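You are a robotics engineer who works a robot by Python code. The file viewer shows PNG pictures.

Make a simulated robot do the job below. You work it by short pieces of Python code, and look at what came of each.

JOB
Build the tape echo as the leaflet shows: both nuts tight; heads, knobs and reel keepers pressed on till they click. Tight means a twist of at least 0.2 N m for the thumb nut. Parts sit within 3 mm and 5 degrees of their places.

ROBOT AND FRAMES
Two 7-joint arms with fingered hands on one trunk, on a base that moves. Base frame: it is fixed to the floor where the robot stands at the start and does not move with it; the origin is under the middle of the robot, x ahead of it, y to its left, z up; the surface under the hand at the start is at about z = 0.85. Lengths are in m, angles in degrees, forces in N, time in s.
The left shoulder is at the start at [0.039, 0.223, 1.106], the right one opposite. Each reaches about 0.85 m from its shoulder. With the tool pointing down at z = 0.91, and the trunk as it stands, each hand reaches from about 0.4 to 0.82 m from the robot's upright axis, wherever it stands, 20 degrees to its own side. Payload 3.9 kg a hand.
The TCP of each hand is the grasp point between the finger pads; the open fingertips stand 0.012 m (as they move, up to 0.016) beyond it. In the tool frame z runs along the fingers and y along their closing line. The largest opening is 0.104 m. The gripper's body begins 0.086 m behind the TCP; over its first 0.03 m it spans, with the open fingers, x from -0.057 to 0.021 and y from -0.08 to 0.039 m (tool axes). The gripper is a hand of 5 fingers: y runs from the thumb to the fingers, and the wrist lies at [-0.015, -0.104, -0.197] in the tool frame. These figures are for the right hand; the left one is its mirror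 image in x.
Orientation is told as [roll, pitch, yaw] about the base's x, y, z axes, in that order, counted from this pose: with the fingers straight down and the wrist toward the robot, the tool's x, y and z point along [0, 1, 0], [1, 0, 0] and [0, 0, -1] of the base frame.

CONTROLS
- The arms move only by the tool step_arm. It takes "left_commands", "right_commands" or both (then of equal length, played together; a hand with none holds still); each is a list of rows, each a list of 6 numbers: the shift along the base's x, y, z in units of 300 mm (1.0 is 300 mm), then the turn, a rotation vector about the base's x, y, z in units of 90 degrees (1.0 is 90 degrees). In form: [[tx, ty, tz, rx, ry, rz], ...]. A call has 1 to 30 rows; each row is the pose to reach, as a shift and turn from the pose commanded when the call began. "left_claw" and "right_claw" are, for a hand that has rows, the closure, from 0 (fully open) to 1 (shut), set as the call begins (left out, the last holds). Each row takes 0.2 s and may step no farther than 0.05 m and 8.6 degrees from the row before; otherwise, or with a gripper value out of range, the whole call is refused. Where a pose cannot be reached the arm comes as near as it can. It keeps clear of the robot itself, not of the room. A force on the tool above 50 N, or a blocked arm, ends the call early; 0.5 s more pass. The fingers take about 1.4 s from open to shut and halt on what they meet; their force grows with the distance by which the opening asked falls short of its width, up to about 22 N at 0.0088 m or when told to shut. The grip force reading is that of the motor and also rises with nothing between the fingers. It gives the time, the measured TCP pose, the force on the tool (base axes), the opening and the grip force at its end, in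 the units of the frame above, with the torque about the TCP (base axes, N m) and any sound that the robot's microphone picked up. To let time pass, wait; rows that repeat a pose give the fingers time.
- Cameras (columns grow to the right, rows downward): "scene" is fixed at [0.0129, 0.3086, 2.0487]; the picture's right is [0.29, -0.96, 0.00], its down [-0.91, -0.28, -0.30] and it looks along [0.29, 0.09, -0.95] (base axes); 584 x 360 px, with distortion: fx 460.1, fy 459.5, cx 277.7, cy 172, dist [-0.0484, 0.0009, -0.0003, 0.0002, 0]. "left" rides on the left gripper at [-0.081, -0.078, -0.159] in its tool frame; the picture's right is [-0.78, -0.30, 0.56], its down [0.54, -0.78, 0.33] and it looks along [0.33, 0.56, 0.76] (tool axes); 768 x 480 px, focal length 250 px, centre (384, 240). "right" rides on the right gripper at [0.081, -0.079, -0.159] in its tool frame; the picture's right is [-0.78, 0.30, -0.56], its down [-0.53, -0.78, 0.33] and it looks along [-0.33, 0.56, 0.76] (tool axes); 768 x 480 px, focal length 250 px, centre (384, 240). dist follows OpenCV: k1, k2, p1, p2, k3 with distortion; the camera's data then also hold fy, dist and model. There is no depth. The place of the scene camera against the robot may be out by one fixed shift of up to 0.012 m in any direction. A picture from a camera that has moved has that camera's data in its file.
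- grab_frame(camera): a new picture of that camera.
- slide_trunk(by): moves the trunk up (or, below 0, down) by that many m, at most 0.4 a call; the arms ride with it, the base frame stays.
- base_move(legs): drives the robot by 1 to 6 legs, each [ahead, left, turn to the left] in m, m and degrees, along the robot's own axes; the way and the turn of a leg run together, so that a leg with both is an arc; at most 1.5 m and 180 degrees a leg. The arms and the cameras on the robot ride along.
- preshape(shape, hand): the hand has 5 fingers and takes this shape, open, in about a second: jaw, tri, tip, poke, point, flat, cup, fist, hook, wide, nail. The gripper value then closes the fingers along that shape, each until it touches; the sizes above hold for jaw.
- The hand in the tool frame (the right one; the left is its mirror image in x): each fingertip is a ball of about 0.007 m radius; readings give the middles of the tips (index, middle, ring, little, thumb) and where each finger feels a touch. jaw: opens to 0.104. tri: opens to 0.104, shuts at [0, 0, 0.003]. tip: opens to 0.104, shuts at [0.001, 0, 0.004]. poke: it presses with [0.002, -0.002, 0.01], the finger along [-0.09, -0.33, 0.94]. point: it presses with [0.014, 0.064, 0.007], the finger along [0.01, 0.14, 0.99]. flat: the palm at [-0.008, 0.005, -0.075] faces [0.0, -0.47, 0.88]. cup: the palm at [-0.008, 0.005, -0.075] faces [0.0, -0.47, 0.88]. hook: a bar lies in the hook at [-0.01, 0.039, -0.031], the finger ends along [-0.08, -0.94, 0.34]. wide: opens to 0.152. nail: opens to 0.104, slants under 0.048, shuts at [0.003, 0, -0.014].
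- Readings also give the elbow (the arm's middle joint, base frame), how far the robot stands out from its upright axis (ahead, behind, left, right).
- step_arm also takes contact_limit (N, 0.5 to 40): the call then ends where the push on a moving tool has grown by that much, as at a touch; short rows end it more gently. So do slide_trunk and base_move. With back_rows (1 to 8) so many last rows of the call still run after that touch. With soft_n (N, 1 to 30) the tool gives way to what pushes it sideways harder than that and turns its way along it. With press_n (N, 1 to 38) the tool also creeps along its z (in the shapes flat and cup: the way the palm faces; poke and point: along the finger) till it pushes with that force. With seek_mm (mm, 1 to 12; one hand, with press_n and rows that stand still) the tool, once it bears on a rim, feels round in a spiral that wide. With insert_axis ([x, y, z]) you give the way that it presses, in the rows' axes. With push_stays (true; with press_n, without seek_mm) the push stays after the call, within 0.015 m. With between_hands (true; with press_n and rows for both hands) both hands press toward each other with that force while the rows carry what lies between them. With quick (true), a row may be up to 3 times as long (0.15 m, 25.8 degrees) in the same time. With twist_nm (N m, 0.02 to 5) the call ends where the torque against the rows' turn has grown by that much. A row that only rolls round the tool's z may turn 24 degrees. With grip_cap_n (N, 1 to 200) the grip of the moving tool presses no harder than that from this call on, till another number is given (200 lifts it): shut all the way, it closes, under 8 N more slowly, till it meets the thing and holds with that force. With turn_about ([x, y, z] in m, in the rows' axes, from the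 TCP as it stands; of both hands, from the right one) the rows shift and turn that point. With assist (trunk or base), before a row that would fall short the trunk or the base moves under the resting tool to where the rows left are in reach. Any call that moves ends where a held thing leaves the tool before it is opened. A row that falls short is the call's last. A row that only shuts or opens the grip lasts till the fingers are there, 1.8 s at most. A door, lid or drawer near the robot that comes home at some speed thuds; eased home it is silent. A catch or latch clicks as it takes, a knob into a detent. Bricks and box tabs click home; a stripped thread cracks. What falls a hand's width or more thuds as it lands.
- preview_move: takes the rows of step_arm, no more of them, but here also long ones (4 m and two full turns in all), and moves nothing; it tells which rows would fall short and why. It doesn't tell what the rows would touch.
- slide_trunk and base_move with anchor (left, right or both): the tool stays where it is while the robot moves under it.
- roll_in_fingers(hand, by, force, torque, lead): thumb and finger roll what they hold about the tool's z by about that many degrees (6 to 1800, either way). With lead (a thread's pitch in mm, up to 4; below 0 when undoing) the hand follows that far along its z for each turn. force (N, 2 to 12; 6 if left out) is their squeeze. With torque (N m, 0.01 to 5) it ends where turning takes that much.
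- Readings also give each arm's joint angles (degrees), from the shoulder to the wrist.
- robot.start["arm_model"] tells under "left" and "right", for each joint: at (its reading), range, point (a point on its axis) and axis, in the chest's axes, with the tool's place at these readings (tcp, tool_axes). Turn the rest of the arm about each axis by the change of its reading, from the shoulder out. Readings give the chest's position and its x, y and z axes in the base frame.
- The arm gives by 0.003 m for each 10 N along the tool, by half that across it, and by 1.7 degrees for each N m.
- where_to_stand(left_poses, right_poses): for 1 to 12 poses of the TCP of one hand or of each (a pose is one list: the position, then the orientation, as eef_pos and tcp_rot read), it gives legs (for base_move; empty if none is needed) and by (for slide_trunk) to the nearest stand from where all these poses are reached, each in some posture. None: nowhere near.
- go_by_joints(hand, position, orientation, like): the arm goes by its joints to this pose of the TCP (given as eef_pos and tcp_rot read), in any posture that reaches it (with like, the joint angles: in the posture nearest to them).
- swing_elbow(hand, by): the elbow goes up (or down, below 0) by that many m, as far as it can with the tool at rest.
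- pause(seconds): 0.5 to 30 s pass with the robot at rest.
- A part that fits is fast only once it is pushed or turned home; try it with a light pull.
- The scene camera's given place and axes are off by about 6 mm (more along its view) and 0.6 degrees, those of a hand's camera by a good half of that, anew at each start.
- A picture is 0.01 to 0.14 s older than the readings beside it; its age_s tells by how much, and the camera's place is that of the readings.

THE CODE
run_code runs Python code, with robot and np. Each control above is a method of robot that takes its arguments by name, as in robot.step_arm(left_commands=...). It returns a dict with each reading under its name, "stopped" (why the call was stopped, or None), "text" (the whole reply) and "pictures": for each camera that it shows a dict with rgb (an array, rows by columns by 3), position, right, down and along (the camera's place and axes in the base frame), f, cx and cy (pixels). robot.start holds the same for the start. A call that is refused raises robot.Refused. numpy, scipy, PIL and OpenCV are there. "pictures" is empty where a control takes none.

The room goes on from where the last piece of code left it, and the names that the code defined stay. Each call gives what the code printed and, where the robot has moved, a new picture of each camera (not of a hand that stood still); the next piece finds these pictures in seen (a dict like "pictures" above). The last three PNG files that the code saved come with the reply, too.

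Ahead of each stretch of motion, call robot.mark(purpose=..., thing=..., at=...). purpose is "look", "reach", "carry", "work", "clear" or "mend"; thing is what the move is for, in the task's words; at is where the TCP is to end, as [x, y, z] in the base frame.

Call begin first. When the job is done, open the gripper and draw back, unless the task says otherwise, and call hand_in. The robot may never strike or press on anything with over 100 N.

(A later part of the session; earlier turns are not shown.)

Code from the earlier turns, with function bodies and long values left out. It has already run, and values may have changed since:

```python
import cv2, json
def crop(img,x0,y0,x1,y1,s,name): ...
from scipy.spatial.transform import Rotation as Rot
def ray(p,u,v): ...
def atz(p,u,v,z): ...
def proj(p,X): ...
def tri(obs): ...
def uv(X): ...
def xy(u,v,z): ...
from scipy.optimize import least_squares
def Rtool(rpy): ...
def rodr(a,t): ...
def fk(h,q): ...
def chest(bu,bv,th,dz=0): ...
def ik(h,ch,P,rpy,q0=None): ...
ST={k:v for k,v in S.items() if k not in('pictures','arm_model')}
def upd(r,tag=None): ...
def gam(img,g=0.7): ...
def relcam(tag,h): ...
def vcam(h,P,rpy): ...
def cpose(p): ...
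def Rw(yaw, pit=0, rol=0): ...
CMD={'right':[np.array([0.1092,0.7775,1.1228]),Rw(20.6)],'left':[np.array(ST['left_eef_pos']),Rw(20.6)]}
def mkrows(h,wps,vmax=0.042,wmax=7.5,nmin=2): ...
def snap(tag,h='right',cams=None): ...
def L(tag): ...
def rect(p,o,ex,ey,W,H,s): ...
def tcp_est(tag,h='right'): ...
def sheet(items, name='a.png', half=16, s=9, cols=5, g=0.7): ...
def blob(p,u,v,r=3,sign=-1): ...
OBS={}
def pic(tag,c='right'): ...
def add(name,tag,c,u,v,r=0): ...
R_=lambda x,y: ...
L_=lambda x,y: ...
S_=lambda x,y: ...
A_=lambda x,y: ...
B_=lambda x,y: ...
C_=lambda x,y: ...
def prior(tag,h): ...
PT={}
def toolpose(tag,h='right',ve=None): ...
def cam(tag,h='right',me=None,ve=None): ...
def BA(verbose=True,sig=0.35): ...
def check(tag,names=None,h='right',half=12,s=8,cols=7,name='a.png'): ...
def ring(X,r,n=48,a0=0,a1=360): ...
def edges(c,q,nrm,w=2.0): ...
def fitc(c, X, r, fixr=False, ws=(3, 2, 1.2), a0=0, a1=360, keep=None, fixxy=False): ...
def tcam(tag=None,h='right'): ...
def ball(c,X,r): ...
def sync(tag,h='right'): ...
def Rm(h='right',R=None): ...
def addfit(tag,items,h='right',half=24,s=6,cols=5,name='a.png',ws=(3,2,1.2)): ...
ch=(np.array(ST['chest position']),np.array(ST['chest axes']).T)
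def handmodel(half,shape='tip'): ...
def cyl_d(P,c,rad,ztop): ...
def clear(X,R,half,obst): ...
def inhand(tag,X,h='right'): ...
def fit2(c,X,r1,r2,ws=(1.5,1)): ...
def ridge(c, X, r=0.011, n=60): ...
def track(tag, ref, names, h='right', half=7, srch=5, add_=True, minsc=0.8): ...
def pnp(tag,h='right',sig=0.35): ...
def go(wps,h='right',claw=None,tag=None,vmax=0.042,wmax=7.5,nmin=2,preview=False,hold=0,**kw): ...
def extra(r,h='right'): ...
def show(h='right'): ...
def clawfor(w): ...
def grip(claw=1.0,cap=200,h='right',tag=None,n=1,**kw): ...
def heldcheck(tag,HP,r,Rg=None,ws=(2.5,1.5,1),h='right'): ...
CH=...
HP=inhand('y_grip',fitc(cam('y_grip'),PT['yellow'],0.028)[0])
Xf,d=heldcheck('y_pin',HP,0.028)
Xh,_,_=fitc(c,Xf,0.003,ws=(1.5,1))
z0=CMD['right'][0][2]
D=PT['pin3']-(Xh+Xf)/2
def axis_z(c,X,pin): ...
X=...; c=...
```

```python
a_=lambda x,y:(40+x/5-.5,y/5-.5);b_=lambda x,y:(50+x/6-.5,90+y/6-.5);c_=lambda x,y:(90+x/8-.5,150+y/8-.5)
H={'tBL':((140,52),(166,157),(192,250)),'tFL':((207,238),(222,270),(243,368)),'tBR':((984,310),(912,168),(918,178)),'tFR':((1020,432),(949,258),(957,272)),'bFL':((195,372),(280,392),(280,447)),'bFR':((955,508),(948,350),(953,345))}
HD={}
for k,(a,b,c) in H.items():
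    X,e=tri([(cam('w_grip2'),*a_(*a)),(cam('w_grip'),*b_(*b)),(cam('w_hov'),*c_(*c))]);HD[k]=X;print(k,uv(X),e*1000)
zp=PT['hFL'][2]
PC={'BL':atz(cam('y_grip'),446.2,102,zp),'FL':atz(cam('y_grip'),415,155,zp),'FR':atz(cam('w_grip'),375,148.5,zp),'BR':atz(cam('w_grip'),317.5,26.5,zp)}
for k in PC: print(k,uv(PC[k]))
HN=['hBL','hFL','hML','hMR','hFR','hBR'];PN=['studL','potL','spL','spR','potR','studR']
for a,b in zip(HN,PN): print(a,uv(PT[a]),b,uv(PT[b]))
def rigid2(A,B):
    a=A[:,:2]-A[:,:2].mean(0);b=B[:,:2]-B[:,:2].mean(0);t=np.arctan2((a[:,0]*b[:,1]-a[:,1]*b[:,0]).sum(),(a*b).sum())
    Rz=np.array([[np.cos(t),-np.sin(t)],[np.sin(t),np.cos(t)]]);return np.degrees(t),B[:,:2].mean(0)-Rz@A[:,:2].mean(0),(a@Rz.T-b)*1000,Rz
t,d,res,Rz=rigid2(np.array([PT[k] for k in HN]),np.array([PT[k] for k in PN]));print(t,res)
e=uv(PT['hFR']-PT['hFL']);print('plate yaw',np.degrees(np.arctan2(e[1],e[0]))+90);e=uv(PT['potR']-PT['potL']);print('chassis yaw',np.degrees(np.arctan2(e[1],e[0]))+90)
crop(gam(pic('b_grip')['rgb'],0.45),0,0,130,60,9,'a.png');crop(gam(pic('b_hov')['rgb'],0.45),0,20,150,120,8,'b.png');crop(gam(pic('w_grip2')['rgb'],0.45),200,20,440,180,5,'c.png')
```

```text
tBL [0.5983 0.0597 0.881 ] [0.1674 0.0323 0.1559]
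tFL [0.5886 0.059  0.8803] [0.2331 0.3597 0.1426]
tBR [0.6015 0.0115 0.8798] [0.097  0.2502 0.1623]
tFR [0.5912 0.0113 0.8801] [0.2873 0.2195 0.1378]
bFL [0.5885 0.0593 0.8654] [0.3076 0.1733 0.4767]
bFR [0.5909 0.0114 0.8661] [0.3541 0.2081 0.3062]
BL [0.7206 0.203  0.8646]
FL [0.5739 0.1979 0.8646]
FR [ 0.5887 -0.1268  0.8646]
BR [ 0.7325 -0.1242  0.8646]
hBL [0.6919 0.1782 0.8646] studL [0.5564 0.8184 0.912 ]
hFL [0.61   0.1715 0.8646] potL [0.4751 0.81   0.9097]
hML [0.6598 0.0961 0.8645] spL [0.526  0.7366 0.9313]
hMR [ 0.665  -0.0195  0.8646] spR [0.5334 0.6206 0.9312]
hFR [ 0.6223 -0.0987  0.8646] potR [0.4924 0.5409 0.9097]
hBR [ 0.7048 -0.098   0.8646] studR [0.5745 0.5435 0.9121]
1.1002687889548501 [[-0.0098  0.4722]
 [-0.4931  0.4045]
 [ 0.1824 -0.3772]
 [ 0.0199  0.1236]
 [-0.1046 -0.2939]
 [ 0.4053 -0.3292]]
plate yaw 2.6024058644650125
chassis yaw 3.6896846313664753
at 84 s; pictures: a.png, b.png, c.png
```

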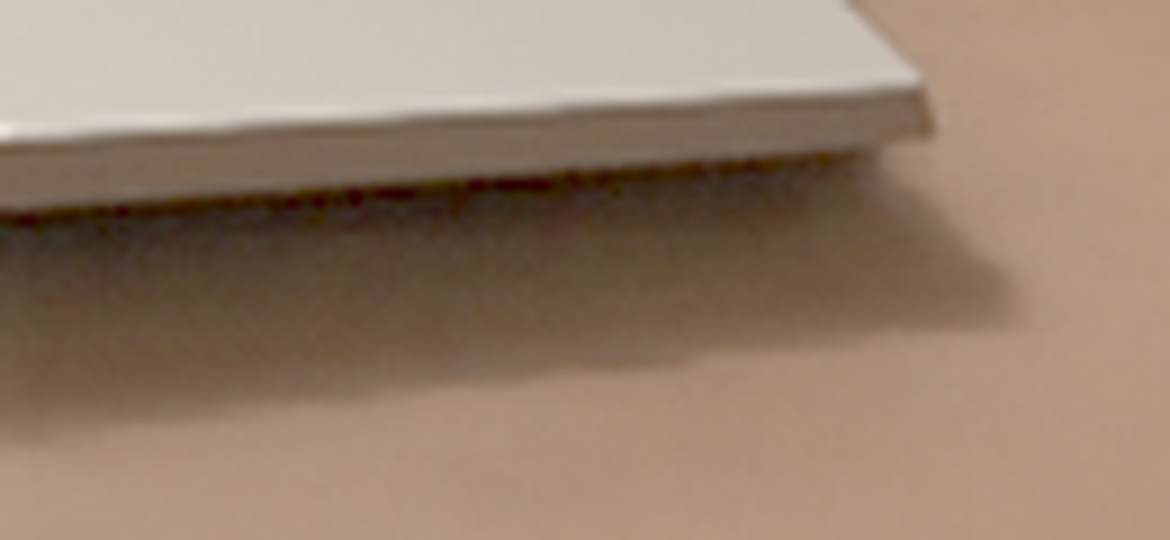

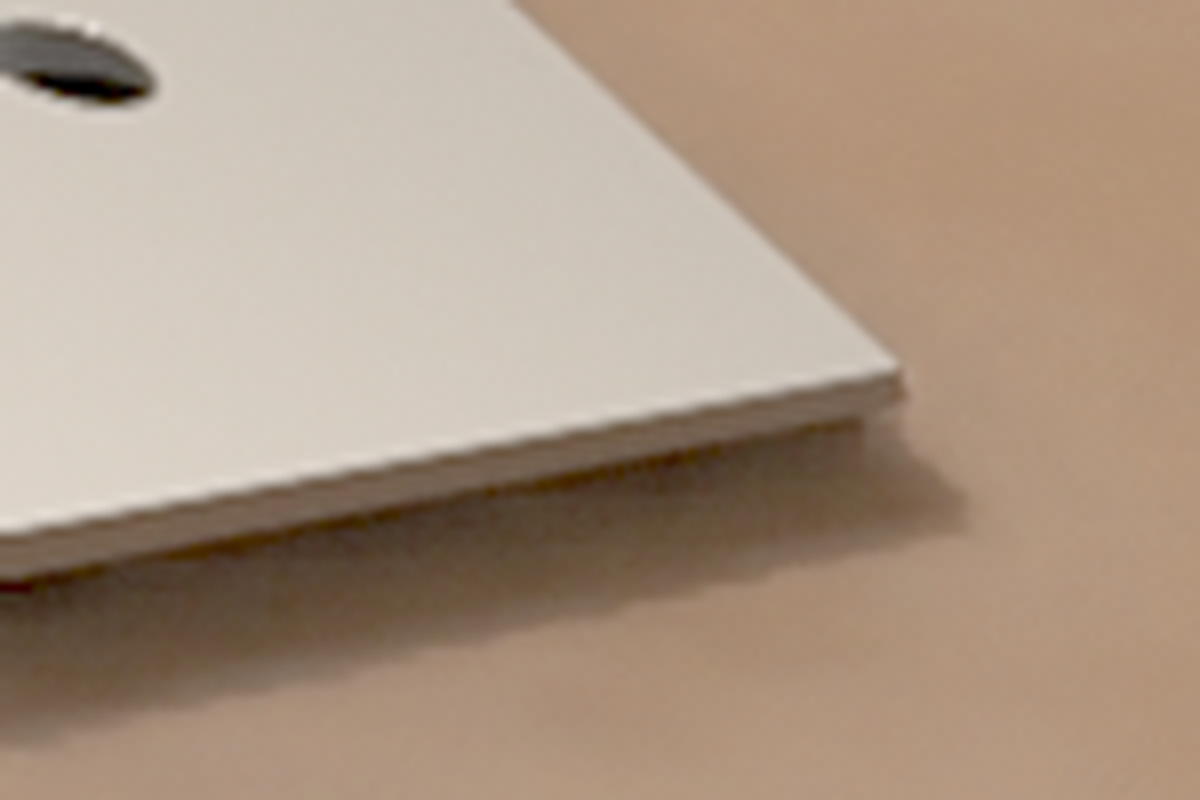

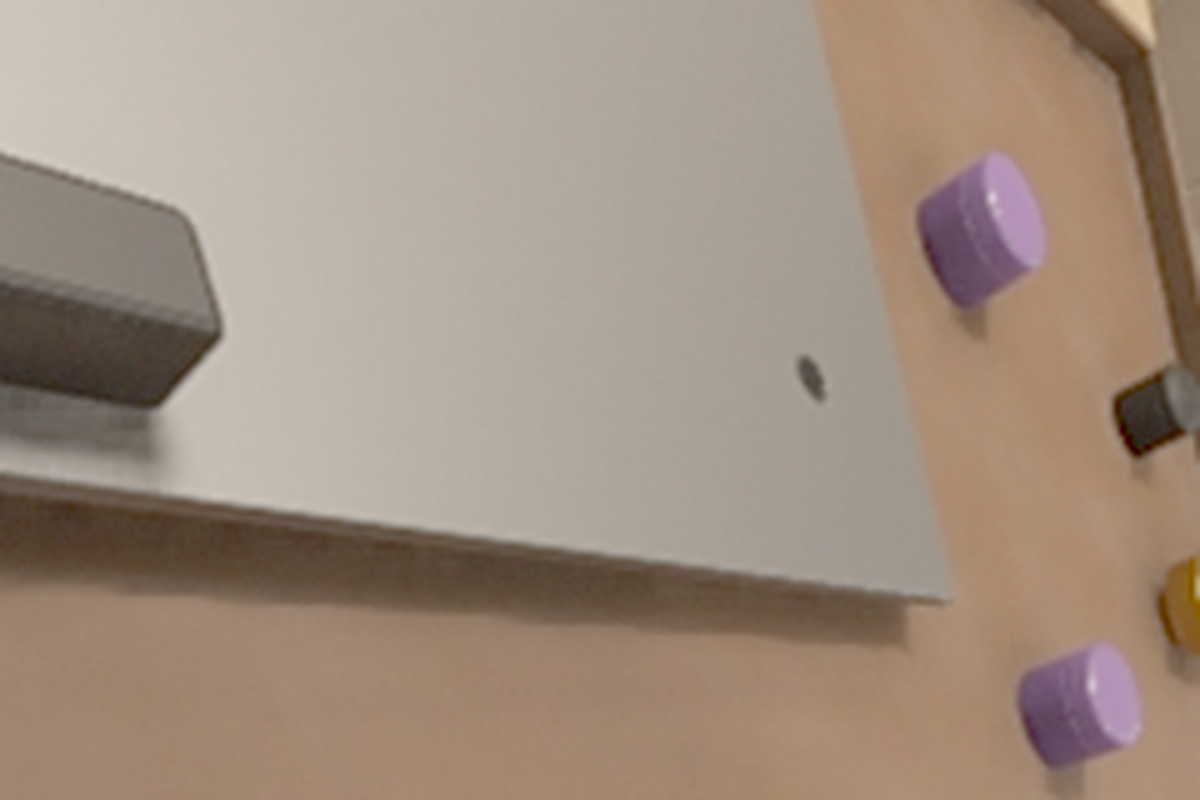

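```python
HC=np.mean([HD[k] for k in('tBL','tFL','tBR','tFR')],axis=0);hc=uv(HC);print(hc)
pnp('y_up');sync('y_up')
w=[(xy(0.56,0.40,0.99),Rw(12)),(xy(hc[0],hc[1]+0.04,0.95),Rw(2.6)),(xy(hc[0],hc[1],0.915),Rw(2.6))]
go(w+[(xy(hc[0],hc[1],0.877),None)],preview=True)
print(*[np.round(a,1) for a in ik('right',ch,xy(hc[0],hc[1],0.877),[0,0,23.6])])
```

```text
[0.5949 0.0354 0.8803]
pnp [-0.  -0.   0.7] [ 0.07 -0.03 -0.02] {'cBL': [0.5, -0.3], 'studL': [0.1, -0.0], 'potL': [-0.0, 0.2], 'spL': [0.2, 0.2], 'pin1': [-0.1, -0.1], 'pin2': [0.5, -0.2], 'pin3': [-0.0, 0.1], 'gL': [-0.5, 0.6], 'ring1': [-0.1, -0.2], 'ring2': [0.0, -0.3], 'ring3': [0.0, -0.2], 'potR': [-0.2, 0.2], 'studR': [-0.1, -0.0]}
sync [ 0.7  0.8 -1.2] rot err [-0.22  0.06 -0.11]
19 every row is in reach
[  62.7   99.9  -68.5   91.3  -93.7   42.5 -165.5] 0.0 6.5 [ 0.2 -0.   1.1]
at 84 s; pictures: scene
```

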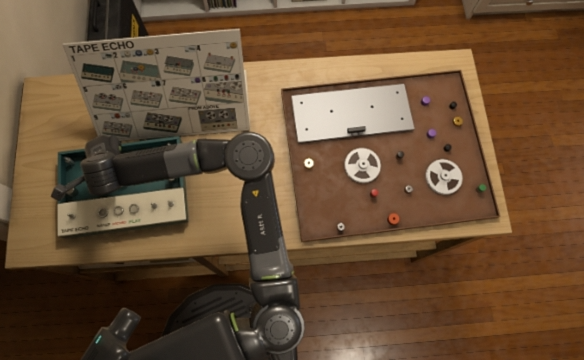

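```python
robot.mark(purpose='reach',thing='handle of the deck plate',at=list(xy(hc[0],hc[1],0.877)))
r=go(w,claw=clawfor(0.028),tag='p_hov');print(r['right_fingertips'],r['right_joint angles'])
addfit('p_hov',[('hFL',.0035),('hBL',.0035),('hML',.004),('nut1',.013),('reel1',.0118)],ws=(3,2,1),half=30,s=5,cols=5)
pnp('p_hov');c=cam('p_hov')
sheet([('h',c,375,280,[proj(c,np.array(list(HD.values())))])],'b.png',half=60,s=7,g=0.6)
```

```text
right t 88.5 uv [0.5934 0.0352 0.9184] rot [-0.2, 0.0, 23.7] Fuv [-0.3  0.8  0.2] T [0.01, 0.01, -0.02] w 0.0264 gf 0.2 stop 
[[0.0082, 0.0201, 0.0046], [-0.009, 0.0194, 0.0039], [-0.0241, -0.0079, -0.0557], [-0.0362, -0.0084, -0.0619], [-0.0002, -0.0206, 0.0034]] [114.3, 99.9, -103.2, 91.5, -99.9, 58.8, -168.7]
hFL [-1.   0.2  0. ] 7.3
hBL [-0.9  0.4  0. ] 7.0
hML [-1.1  0.7  0. ] 8.0
nut1 [-1.  0.  0.] 24.8
reel1 [-0.7  0.   0. ] 23.9
pnp [ 0.7 -0.2  0.1] [ 0.   -0.01 -0.08] {'hBL': [-0.0, 0.1], 'hFL': [-0.0, -0.0], 'hML': [0.4, 0.1], 'nut1': [0.0, -0.2], 'reel1': [-0.2, 0.0]}
at 88 s; pictures: scene, right, a.png, b.png
```

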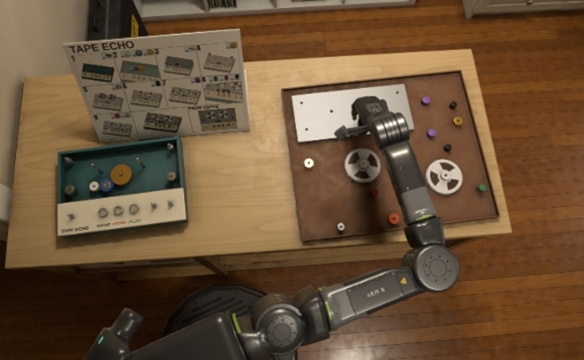

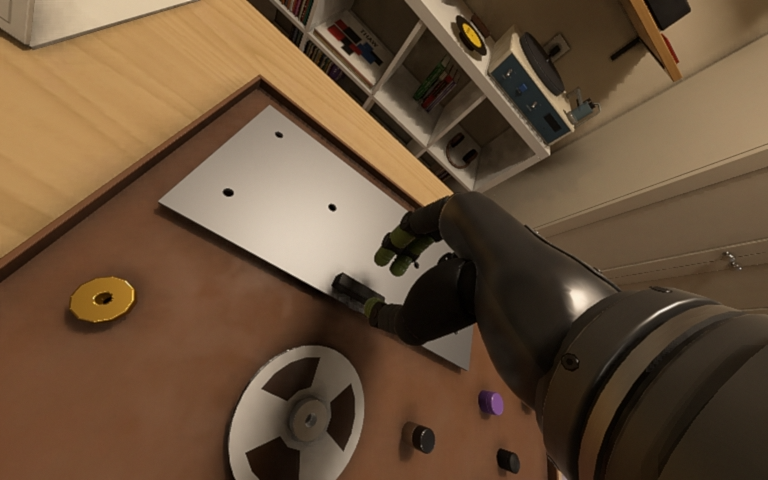

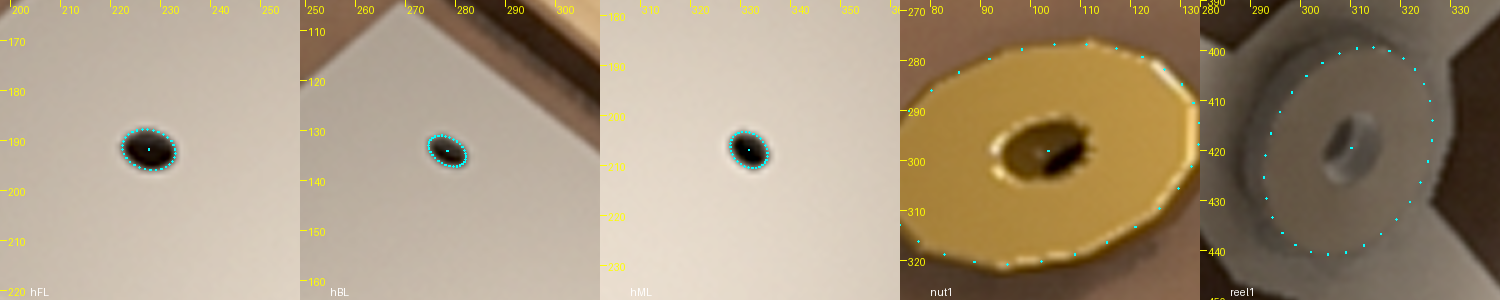

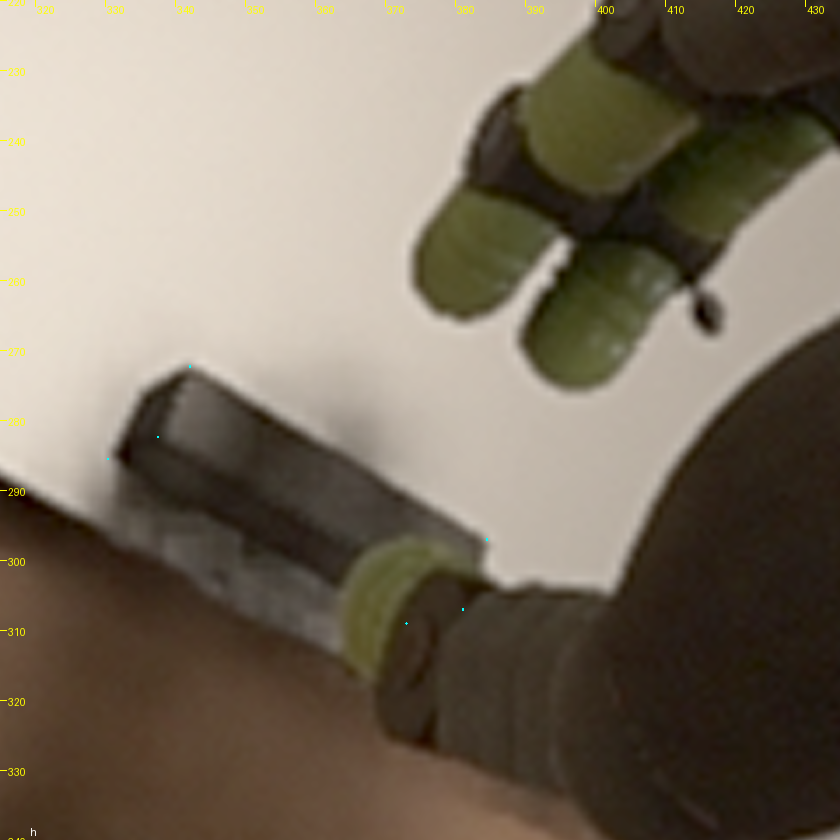

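```python
BA(False);sync('p_hov')
X=xy(hc[0]+0.0003,hc[1]+0.0003,0.8765)
r=go([(X+[0,0,0.012],None),(X,None)],vmax=0.012,contact_limit=4)
r=grip(1.0,200,tag='p_grip',n=2);print(r['right_fingertips'],r['right_joint angles'])
addfit('p_grip',[('nut1',.013),('reel1',.0118),('black',.0088),('knob2',.011)],ws=(3,2,1),half=30,s=5,cols=5)
pnp('p_grip');c=cam('p_grip')
for k in('hFL','hBL','hML'): X,rr,_=fitc(c,PT[k],0.0037);print(k,(uv(X-PT[k])*1000).round(1),proj(c,X))
```

```text
right [ 2.6 -3.8 -1. ] [ 0.38  0.22 -0.08] sd [0.3 0.4 0.9]
left [-0.5 -1.  -2.7] [-0.08  0.22  0.14] sd [0.8 0.9 1.1]
scene [ 0.2  3.9 -1.7] [-0.16  0.41 -0.1 ] sd [3.3 3.1 1.6]
('w_up', 'right') rms 0.31 [('gL', array([-0.9, -0.2]))] [-0.  -0.4 -0.4]
sync [-0.7 -0.4  3. ] rot err [-0.1   0.01  0.04]
!! off by [0.7 1.8 2.4]
right t 91.0 uv [0.5959 0.0374 0.8789] rot [-0.1, -0.1, 23.7] Fuv [ 0.2 -0.5  1.2] T [0.01, 0.04, -0.01] w 0.0257 gf 0.0 stop stopped in row 6 (right hand): the force on the tool changed by as much as was asked; the 
   right_touch: [[0.0116, 0.0206, 0.0123], -, -, -, -]
right t 92.9 uv [0.5954 0.0375 0.8786] rot [-0.1, -0.1, 23.7] Fuv [ 0.8 -1.4  2.5] T [0.05, -0.05, -0.04] w 0.0047 gf 21.8 stop 
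   right_mean force: [0.96, 0.19, 2.18]
   right_touch: [[0.0091, 0.006, 0.0061], [-0.0073, 0.0048, 0.0041], -, -, [0.0013, -0.0077, 0.0032]]
  tips [0.0095, 0.0086, 0.0042] [0.0011, -0.0121, 0.0027]
[[0.0095, 0.0086, 0.0042], [-0.0077, 0.0092, 0.0041], [-0.0254, -0.0074, -0.0631], [-0.0356, -0.0079, -0.0672], [0.0011, -0.0121, 0.0027]] [110.1, 99.6, -106.9, 91.3, -100.3, 51.0, -167.0]
nut1 [-0.3 -0.2  0. ] 24.7
reel1 [ 0.  -0.6  0. ] 24.6
black [-0.2 -0.2  0. ] 17.1
knob2 [-1.1  1.9  0. ] 17.6
pnp [0.2 0.3 0.1] [-0.07 -0.06 -0.02] {'nut1': [0.2, -0.1], 'reel1': [-0.7, 0.3], 'black': [-0.1, -0.0], 'knob2': [0.8, -0.4]}
hFL [-0.2  0.2  0. ] [232.9675 168.2996]
hBL [-0.4  0.4  0. ] [289.4985 107.4171]
hML [-0.2  0.7  0. ] [350.0013 190.706 ]
at 93 s; pictures: scene, right, a.png
```

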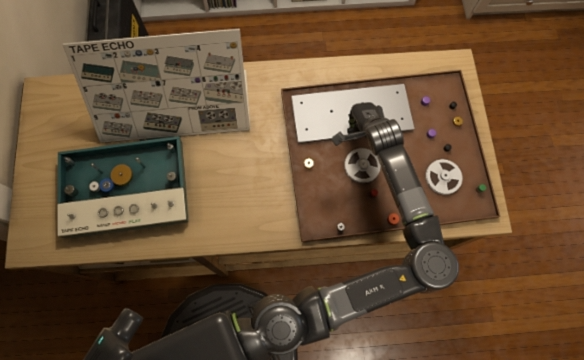

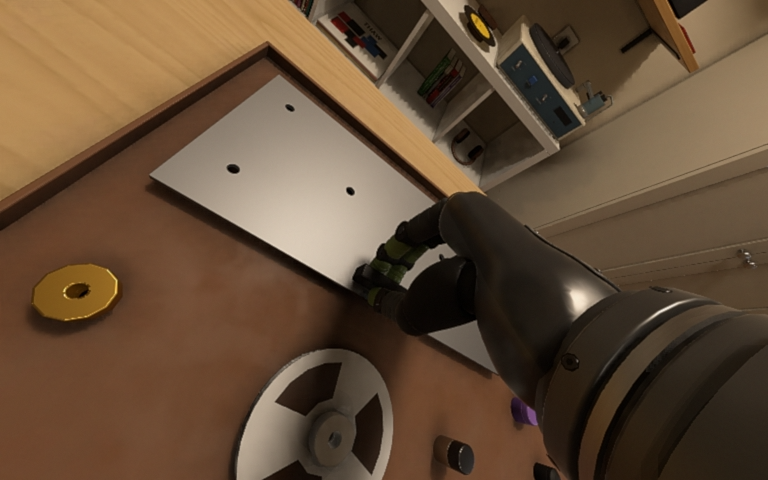

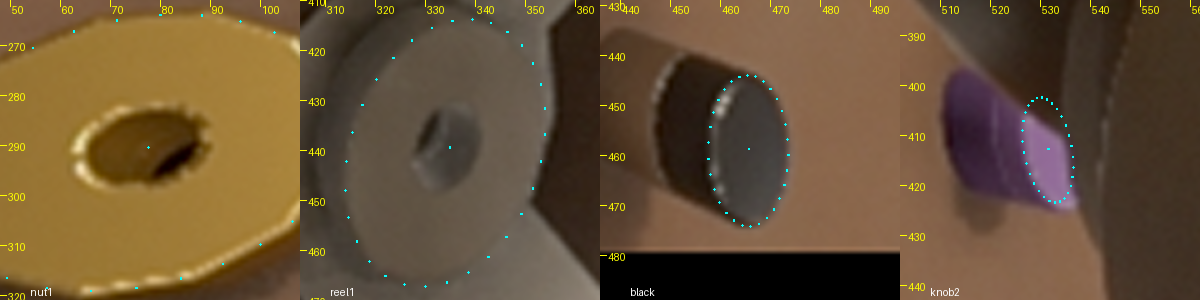

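```python
del OBS['knob2'][('p_grip','right')];add('reel1','p_grip','right',334.3,439.8);pnp('p_grip');sync('p_grip')
PM={k:PT[k].copy() for k in HN}   # plate model, as it lay
c=cam('p_hov')
def corner(c,q,w=4):
    g=cv2.cvtColor(np.asarray(c['rgb']),cv2.COLOR_RGB2GRAY).astype(np.float32);p=np.array([[q]],np.float32)
    return cv2.cornerSubPix(g,p,(w,w),(-1,-1),(3,30,0.01))[0,0]
robot.mark(purpose='carry',thing='deck plate onto the chassis',at=list(xy(0.465,0.673,0.909)))
r=go([(CMD['right'][0]+[0,0,0.02],None)],vmax=0.004,tag='p_lift');print(r['right_fingertips'])
r=upd(robot.grab_frame(camera='scene'))
```

```text
pnp [ 0.2  0.1 -0. ] [-0.   -0.   -0.03] {'nut1': [0.0, -0.1], 'reel1': [-0.1, 0.1], 'black': [0.0, 0.0]}
sync [ 0.1 -0.6 -0.7] rot err [ 0.03 -0.01  0.06]
right t 94.9 uv [0.5955 0.0361 0.8971] rot [-0.2, 0.5, 23.8] Fuv [ 0.6  0.1 -4.6] T [-0.11, 0.15, 0.04] w 0.0043 gf 21.7 stop 
   right_touch: [[0.0105, 0.0062, 0.004], [-0.0087, 0.0065, 0.0038], -, -, [0.0008, -0.0088, 0.0058]]
[[0.01, 0.0099, 0.0048], [-0.0084, 0.0099, 0.0049], [-0.0257, -0.0039, -0.0652], [-0.0369, -0.0062, -0.0707], [0.0, -0.0113, 0.0025]]
at 95 s; pictures: scene, right
```

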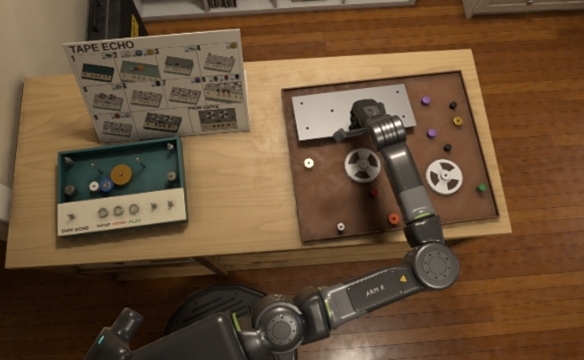

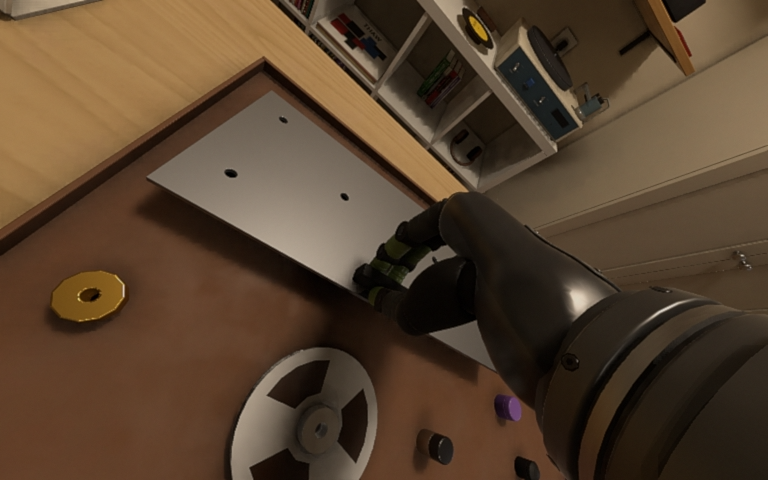

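```python
zp=PM['hFL'][2]
it=[]
for k,q in(('pFL',(158.5,202)),('pBL',(269.3,104.5)),('pFR',(468,370))):
    c=cam('p_hov');q2=corner(c,q);PM[k]=atz(c,*q2,zp);it.append((k,c,*q2));print(k,uv(PM[k]))
PM['pBR']=PM['pFR']+PM['pBL']-PM['pFL'];PM['H']=np.r_[HC[:2],0.873]
def plate_fit(obs,x0=None,hand=None,sh=0.001):
    # obs: list of (camera, name, pixel); the pose turns the model about the handle
    H0=PM['H']
    def T(x,X): return Rot.from_rotvec(x[3:]).apply(X-H0)+x[:3]
    def f(x):
        e=[(proj(c,T(x,PM[k]))-q)/(0.5 if k[0]=='p' else 0.25) for c,k,q in obs]
        return np.r_[np.concatenate(e),(x[:3]-hand)/sh]
    s=least_squares(f,np.r_[hand,0,0,0] if x0 is None else x0,x_scale=1e-3,loss='soft_l1',f_scale=3);x=s.x
    rv=np.degrees(uv(x[3:]));print('handle',uv(x[:3]),'turn about U,V,Z',rv.round(2),'res',s.fun.round(1))
    return x,{k:T(x,PM[k]) for k in PM}
HH=inhand('p_grip',PM['H']);print(HH)
c=cam('p_lift');obs=[]
for k,q in(('hFL',(231,173.5)),('hBL',(283,120)),('hML',(344.5,196.5))):
    q=blob(c,*q,7 if k=='hFL' else 6);obs.append((c,k,np.array(q)));it.append((k,c,*q))
for k,q in(('pFL',(146,177.5)),('pBL',(272,91))):
    q=corner(c,q);obs.append((c,k,q));it.append((k,c,*q))
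P,R=toolpose('p_lift');x,PW=plate_fit(obs,hand=P+R@HH)
for k in('pFL','pBL','pFR','pBR'): print(k,uv(PW[k]))
sheet(it,half=12,s=7,cols=8)
r=upd(robot.pause(seconds=0.5));print(uv(r['right_mean force']),uv(r['right_wrist_torque']))
```

```text
pFL [0.5744 0.1976 0.8647]
pBL [0.716  0.2042 0.8647]
pFR [ 0.5892 -0.1281  0.8647]
[-0.0014 -0.0012  0.0052]
handle [0.5953 0.0349 0.8908] turn about U,V,Z [-0.59  7.81  0.88] res [-0.6 -0.6 -0.2 -0.1  1.1  0.4  0.1  0.3  0.1  0.5  0.8  0.4 -1.2]
pFL [0.5714 0.1967 0.8839]
pBL [0.7115 0.2053 0.8646]
pFR [ 0.5911 -0.1288  0.8849]
pBR [ 0.7313 -0.1201  0.8656]
[-0.228   0.6338 -4.17  ] [-0.0561  0.1608  0.07  ]
at 95 s; pictures: scene, a.png
```

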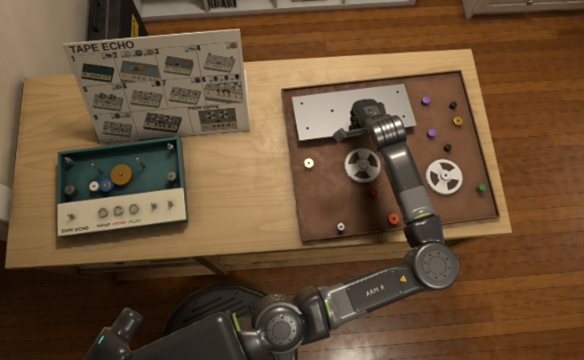

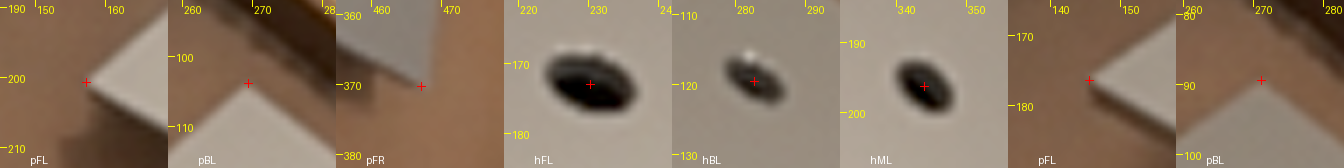

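```python
def plate_see(tag,PW0=None,show_=True,ref=None):
    c=cam(tag);P,R=toolpose(tag);obs=[];it=[]
    # predict from the last pose in the hand
    Wp={k:P+R@v for k,v in PH.items()}
    I=np.asarray(c['rgb']).astype(float).mean(2)
    for k in('hFL','hBL','hML'):
        q=proj(c,Wp[k]);x0,y0=np.round(q).astype(int);s=16
        wdw=cv2.GaussianBlur(I,(0,0),2)-cv2.GaussianBlur(I,(0,0),6);wdw=wdw[y0-s:y0+s+1,x0-s:x0+s+1];j,i=np.unravel_index(np.argmin(wdw),wdw.shape)
        q=np.array(blob(c,x0-s+i,y0-s+j,8 if k=='hFL' else 7));obs.append((c,k,q));it.append((k,c,*q))
    x,PW=plate_fit(obs,hand=P+R@HH)
    for k in('pFL','pBL'):
        q=corner(c,proj(c,PW[k]));it.append((k,c,*q))
        if np.linalg.norm(q-proj(c,PW[k]))<2.5: obs.append((c,k,q))
    x,PW=plate_fit(obs,x,hand=P+R@HH)
    if show_: sheet(it,half=12,s=7,cols=8)
    print({k:round(PW[k][2],4) for k in('pFL','pBL','pFR','pBR')})
    for k in PW: PH[k]=R.T@(PW[k]-P)
    return x,PW
P,R=toolpose('p_lift');PH={k:R.T@(v-P) for k,v in PW.items()}
r=go([(CMD['right'][0]+[0,0,0.005],Rw(2.6,3))],vmax=0.002,wmax=1,tag='p_lift2')
x,PW=plate_see('p_lift2')
r=upd(robot.pause(seconds=0.5));print(uv(r['right_mean force']),uv(r['right_wrist_torque']),r['right_joint angles'])
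```

```text
right t 97.9 uv [0.5962 0.0366 0.9053] rot [0.0, -2.9, 23.7] Fuv [-1.3  0.6 -5.5] T [-0.09, 0.23, 0.0] w 0.0035 gf 22.2 stop 
   right_touch: [[0.0101, 0.0066, 0.004], [-0.0052, 0.0046, 0.0024], -, -, [0.0036, -0.0101, 0.0072]]
handle [0.5937 0.0336 0.8761] turn about U,V,Z [13.44 -1.58  0.58] res [ -0.2  -0.8  -1.    0.4   2.   -0.   -0.9  -2.2 -22.8]
handle [0.5937 0.0336 0.8761] turn about U,V,Z [13.44 -1.58  0.58] res [ -0.2  -0.8  -1.    0.4   2.   -0.    0.    0.   -0.    0.   -0.9  -2.2 -22.8]
{'pFL': np.float64(0.9051), 'pBL': np.float64(0.9107), 'pFR': np.float64(0.8299), 'pBR': np.float64(0.8355)}
[ 0.3525  0.0254 -4.77  ] [0.0185 0.2714 0.01  ] [110.7, 101.6, -103.3, 93.7, -101.2, 52.5, -167.0]
at 98 s; pictures: scene, right, a.png
```

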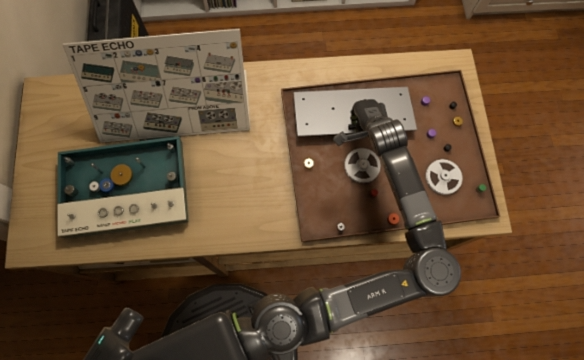

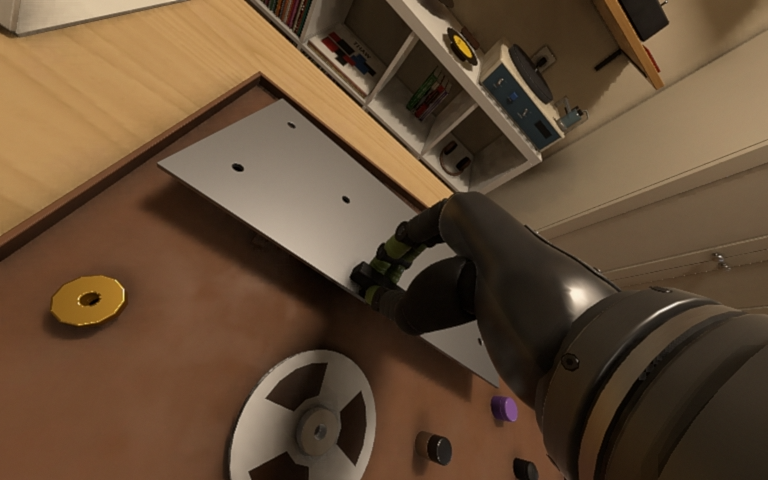

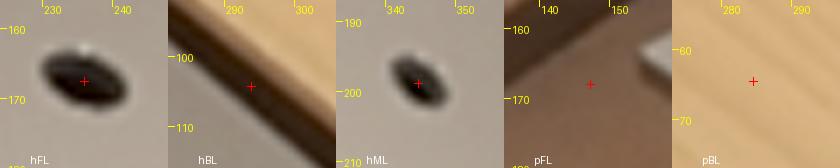

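```python
def plate_man(tag,marks,extra_obs=[]):
    c=cam(tag);P,R=toolpose(tag);obs=[];it=[]
    for k,q in marks.items():
        q=np.array(blob(c,*q,7 if k!='hFR' else 4)) if k[0]=='h' else corner(c,q,3)
        obs.append((c,k,q));it.append((k,c,*q))
    x,PW=plate_fit(obs+extra_obs,hand=P+R@HH,sh=0.0015);sheet(it,half=12,s=7,cols=8)
    print({k:round(float(PW[k][2]),4) for k in('pFL','pBL','pFR','pBR')},'handle in tool',R.T@(x[:3]-P))
    for k in PW: PH[k]=R.T@(PW[k]-P)
    return x,PW
x,PW=plate_man('p_lift2',{'hFL':(237.5,167),'hBL':(291,124.5),'hML':(346,199),'hFR':(479.5,341),'pFL':(156,163),'pBL':(282,98),'pFR':(498,387)})
crop(gam(pic('p_lift2')['rgb'],0.45),220,200,460,350,6,'b.png')
crop(gam(pic('p_grip')['rgb'],0.45),330,230,450,330,7,'c.png')
print(ST['right_fingertips'])
```

```text
handle [0.5954 0.0373 0.8972] turn about U,V,Z [-0.18  7.55 -2.96] res [-0.3 -0.3 -0.6 -0.   2.3 -0.8 -2.3  0.3 -0.2  0.8  0.5  0.9  3.4 -0.2 -0.4  1.3 -1.1]
{'pFL': 0.8906, 'pBL': 0.872, 'pFR': 0.8908, 'pBR': 0.8722} handle in tool [ 0.0005 -0.0011  0.0069]
[[0.01, 0.0099, 0.0048], [-0.0045, 0.0083, 0.0042], [-0.0257, -0.0039, -0.0652], [-0.0369, -0.0062, -0.0707], [0.0022, -0.0121, 0.0033]]
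at 98 s; pictures: a.png, b.png, c.png
```

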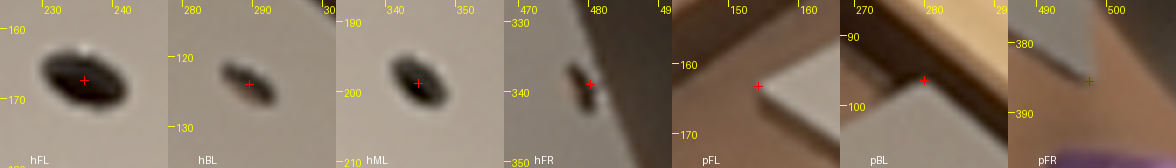

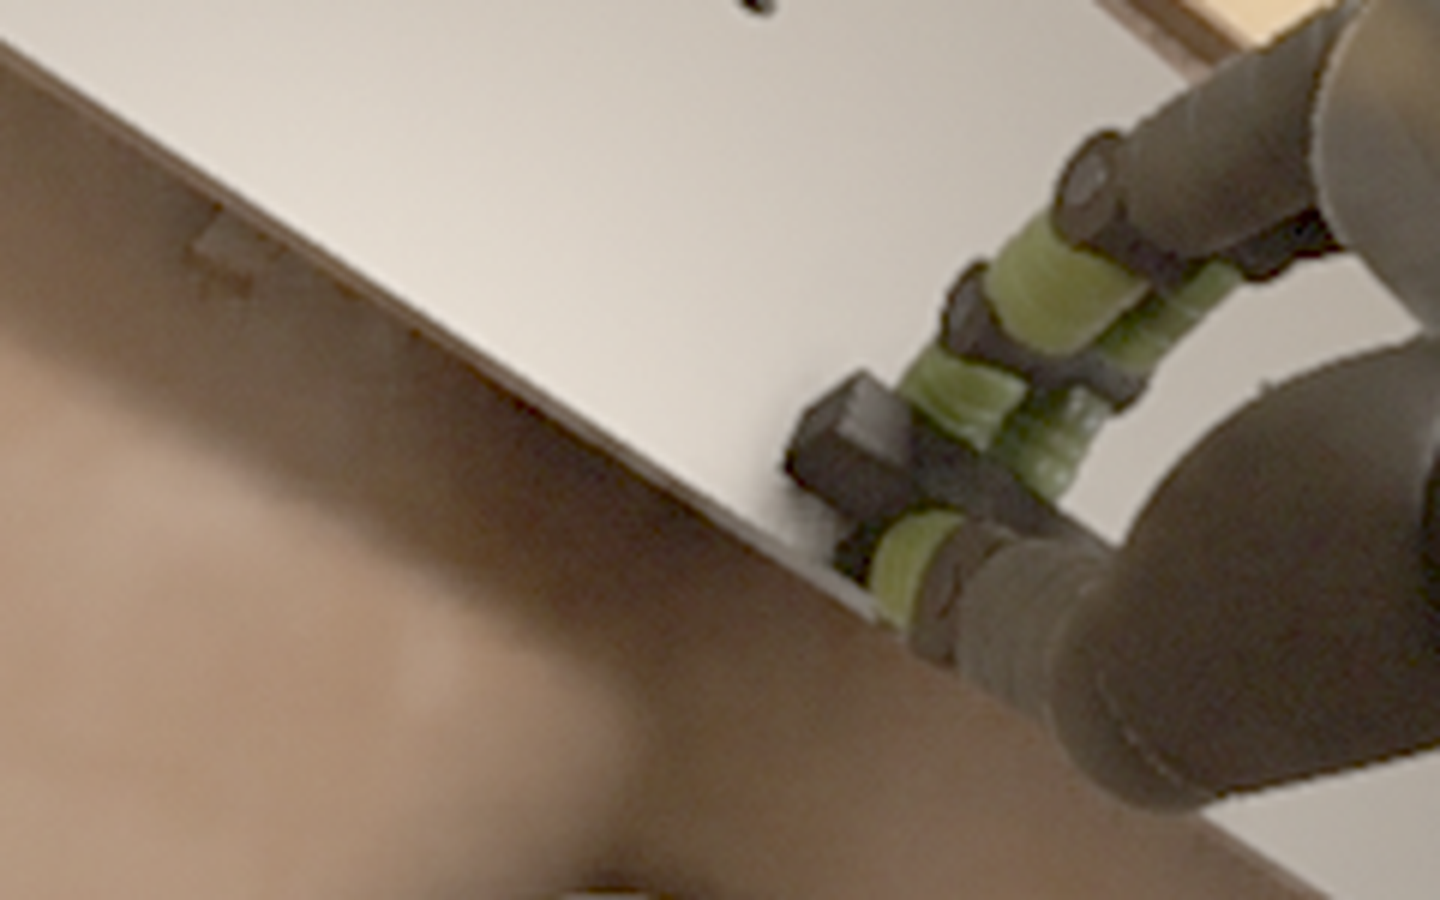

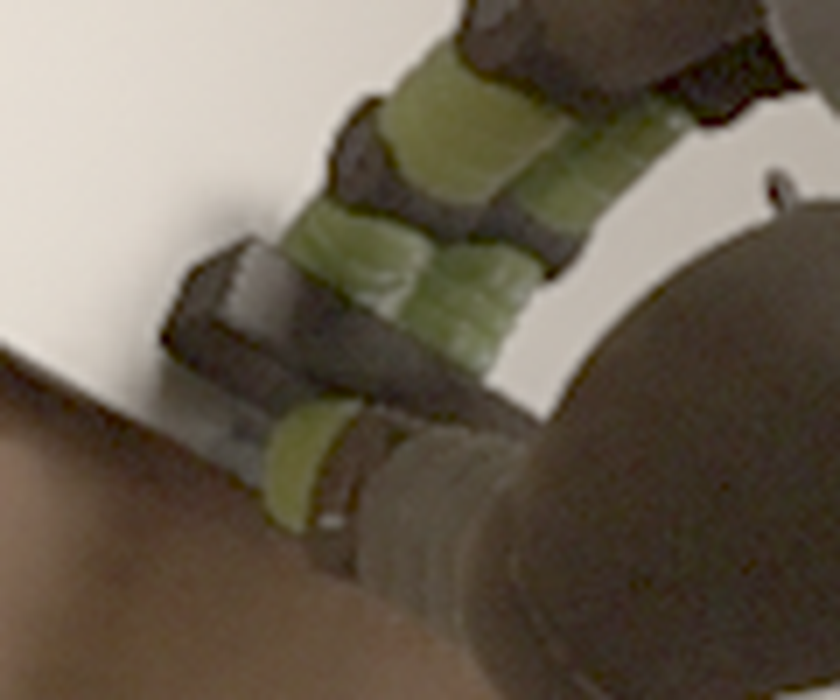

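```python
def plate_see(tag,extra_obs=[]):
    c=cam(tag);P,R=toolpose(tag);Wp={k:P+R@v for k,v in PH.items()};I=np.asarray(c['rgb']).astype(float).mean(2);m={}
    D=cv2.GaussianBlur(I,(0,0),1.5)-cv2.medianBlur(I.astype(np.uint8),17)
    for k in('hFL','hBL','hML'):
        x0,y0=np.round(proj(c,Wp[k])).astype(int);s=9;j,i=np.unravel_index(np.argmin(D[y0-s:y0+s+1,x0-s:x0+s+1]),(2*s+1,2*s+1));m[k]=(x0-s+i,y0-s+j)
    x,PW=plate_fit([(c,k,np.array(blob(c,*q,7))) for k,q in m.items()],hand=P+R@HH,sh=0.0015)
    for k in('pFL','pBL','pFR'):
        q=proj(c,PW[k])
        if np.linalg.norm(corner(c,q,3)-q)<3: m[k]=q
    return plate_man(tag,m,extra_obs)
HH=PH['H'].copy()
r=go([(CMD['right'][0]+[0,0,0.004],Rw(2.6,10.5))],vmax=0.002,wmax=1.5,tag='p_lev')
x,PW=plate_see('p_lev');print(r['right_fingertips'],r['right_joint angles'])
r=upd(robot.pause(seconds=2));print(uv(r['right_mean force']),uv(r['right_wrist_torque']),r['right_fingertips']);snap('p_lev2')
x,PW=plate_see('p_lev2')
print(np.abs(pic('p_lev')['rgb'].astype(float)-pic('p_lev2')['rgb']).mean())
```

```text
right t 100.5 uv [0.5944 0.0353 0.9072] rot [0.0, -10.4, 23.7] Fuv [-0.   0.4 -4.8] T [-0.09, 0.23, 0.02] w 0.0051 gf 22.0 stop 
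   right_touch: [[0.011, 0.0054, 0.0038], [-0.0113, 0.0044, 0.0023], -, -, [0.0025, -0.009, 0.0055]]
handle [0.5953 0.0355 0.8973] turn about U,V,Z [ 0.36  6.3  -4.09] res [-0.3 -0.2 -0.2  0.3  0.7 -0.1  0.1 -0.2 -1.6]
handle [0.5948 0.0351 0.8978] turn about U,V,Z [ 0.61  6.61 -3.92] res [-0.6 -0.8 -1.1 -0.2  1.1  0.7 -0.   0.4  2.7  0.9 -0.  -0.6 -0.1 -0.5 -1.3]
{'pFL': 0.893, 'pBL': 0.8768, 'pFR': 0.8892, 'pBR': 0.8729} handle in tool [-0.0001 -0.0019  0.0087]
[[0.011, 0.0098, 0.005], [-0.0129, 0.0093, 0.0034], [-0.0257, -0.0039, -0.0652], [-0.0369, -0.0062, -0.0707], [0.0017, -0.0112, 0.0029]] [110.3, 106.0, -104.4, 98.4, -105.6, 44.0, -164.4]
[-0.2464  0.2231 -4.52  ] [-0.0259  0.1278 -0.11  ] [[0.0138, 0.0065, 0.0032], [-0.0077, 0.0094, 0.0041], [-0.0257, -0.0039, -0.0652], [-0.0369, -0.0062, -0.0707], [-0.0046, -0.0128, 0.0033]]
handle [0.5906 0.0484 0.9602] turn about U,V,Z [-16.25  14.23  -8.72] res [ 1.3  0.3 -0.6 -0.8 -0.8  0.6 -5.4  6.3 39.9]
handle [0.5906 0.0484 0.9602] turn about U,V,Z [-16.25  14.23  -8.72] res [ 1.3  0.3 -0.6 -0.8 -0.8  0.6 -0.  -0.   0.   0.  -5.4  6.3 39.9]
{'pFL': 0.9092, 'pBL': 0.8761, 'pFR': 1.0019, 'pBR': 0.9687} handle in tool [ 0.0125  0.0063 -0.0527]
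10.026954029224537
at 102 s; pictures: scene, right, a.png
```

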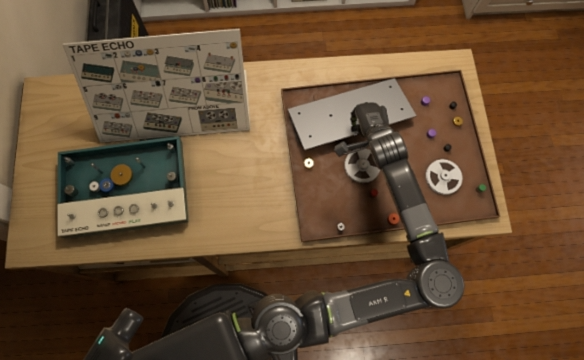

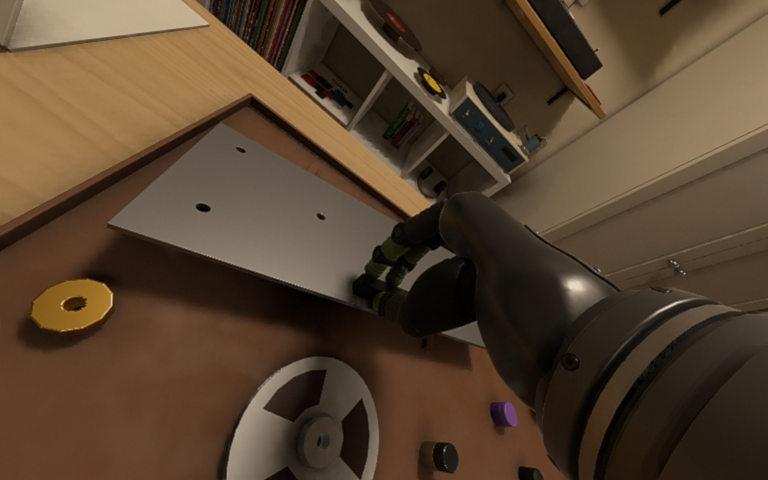

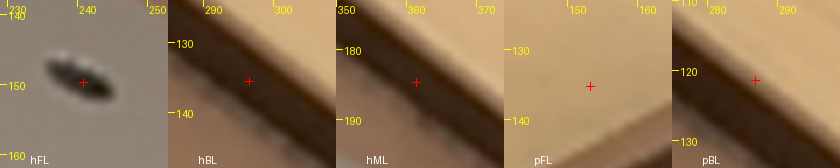

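```python
x,PW=plate_man('p_lev2',{'hFL':(203,207),'hBL':(241,150),'hML':(321,216),'pFL':(107,223.5),'pBL':(221.5,123)})
for k in('pFL','pBL','pFR','pBR'): print(k,uv(PW[k]))
crop(gam(pic('p_lev2')['rgb'],0.45),280,200,500,370,6,'b.png')
crop(gam(seen['scene']['rgb'],0.7),275,65,455,175,7,'c.png')
```

```text
handle [0.5931 0.0311 0.8964] turn about U,V,Z [-0.71 11.62 11.31] res [-0.3 -0.4 -1.2 -0.1  0.8 -0.2  0.1  0.2  1.1  0.6  0.2 -3.9 -2.6]
{'pFL': 0.8937, 'pBL': 0.8652, 'pFR': 0.8882, 'pBR': 0.8598} handle in tool [-0.005  -0.0039  0.0103]
pFL [0.54   0.1859 0.8937]
pBL [0.6747 0.2198 0.8652]
pFR [ 0.618  -0.1306  0.8882]
pBR [ 0.7526 -0.0968  0.8598]
at 102 s; pictures: a.png, b.png, c.png
```

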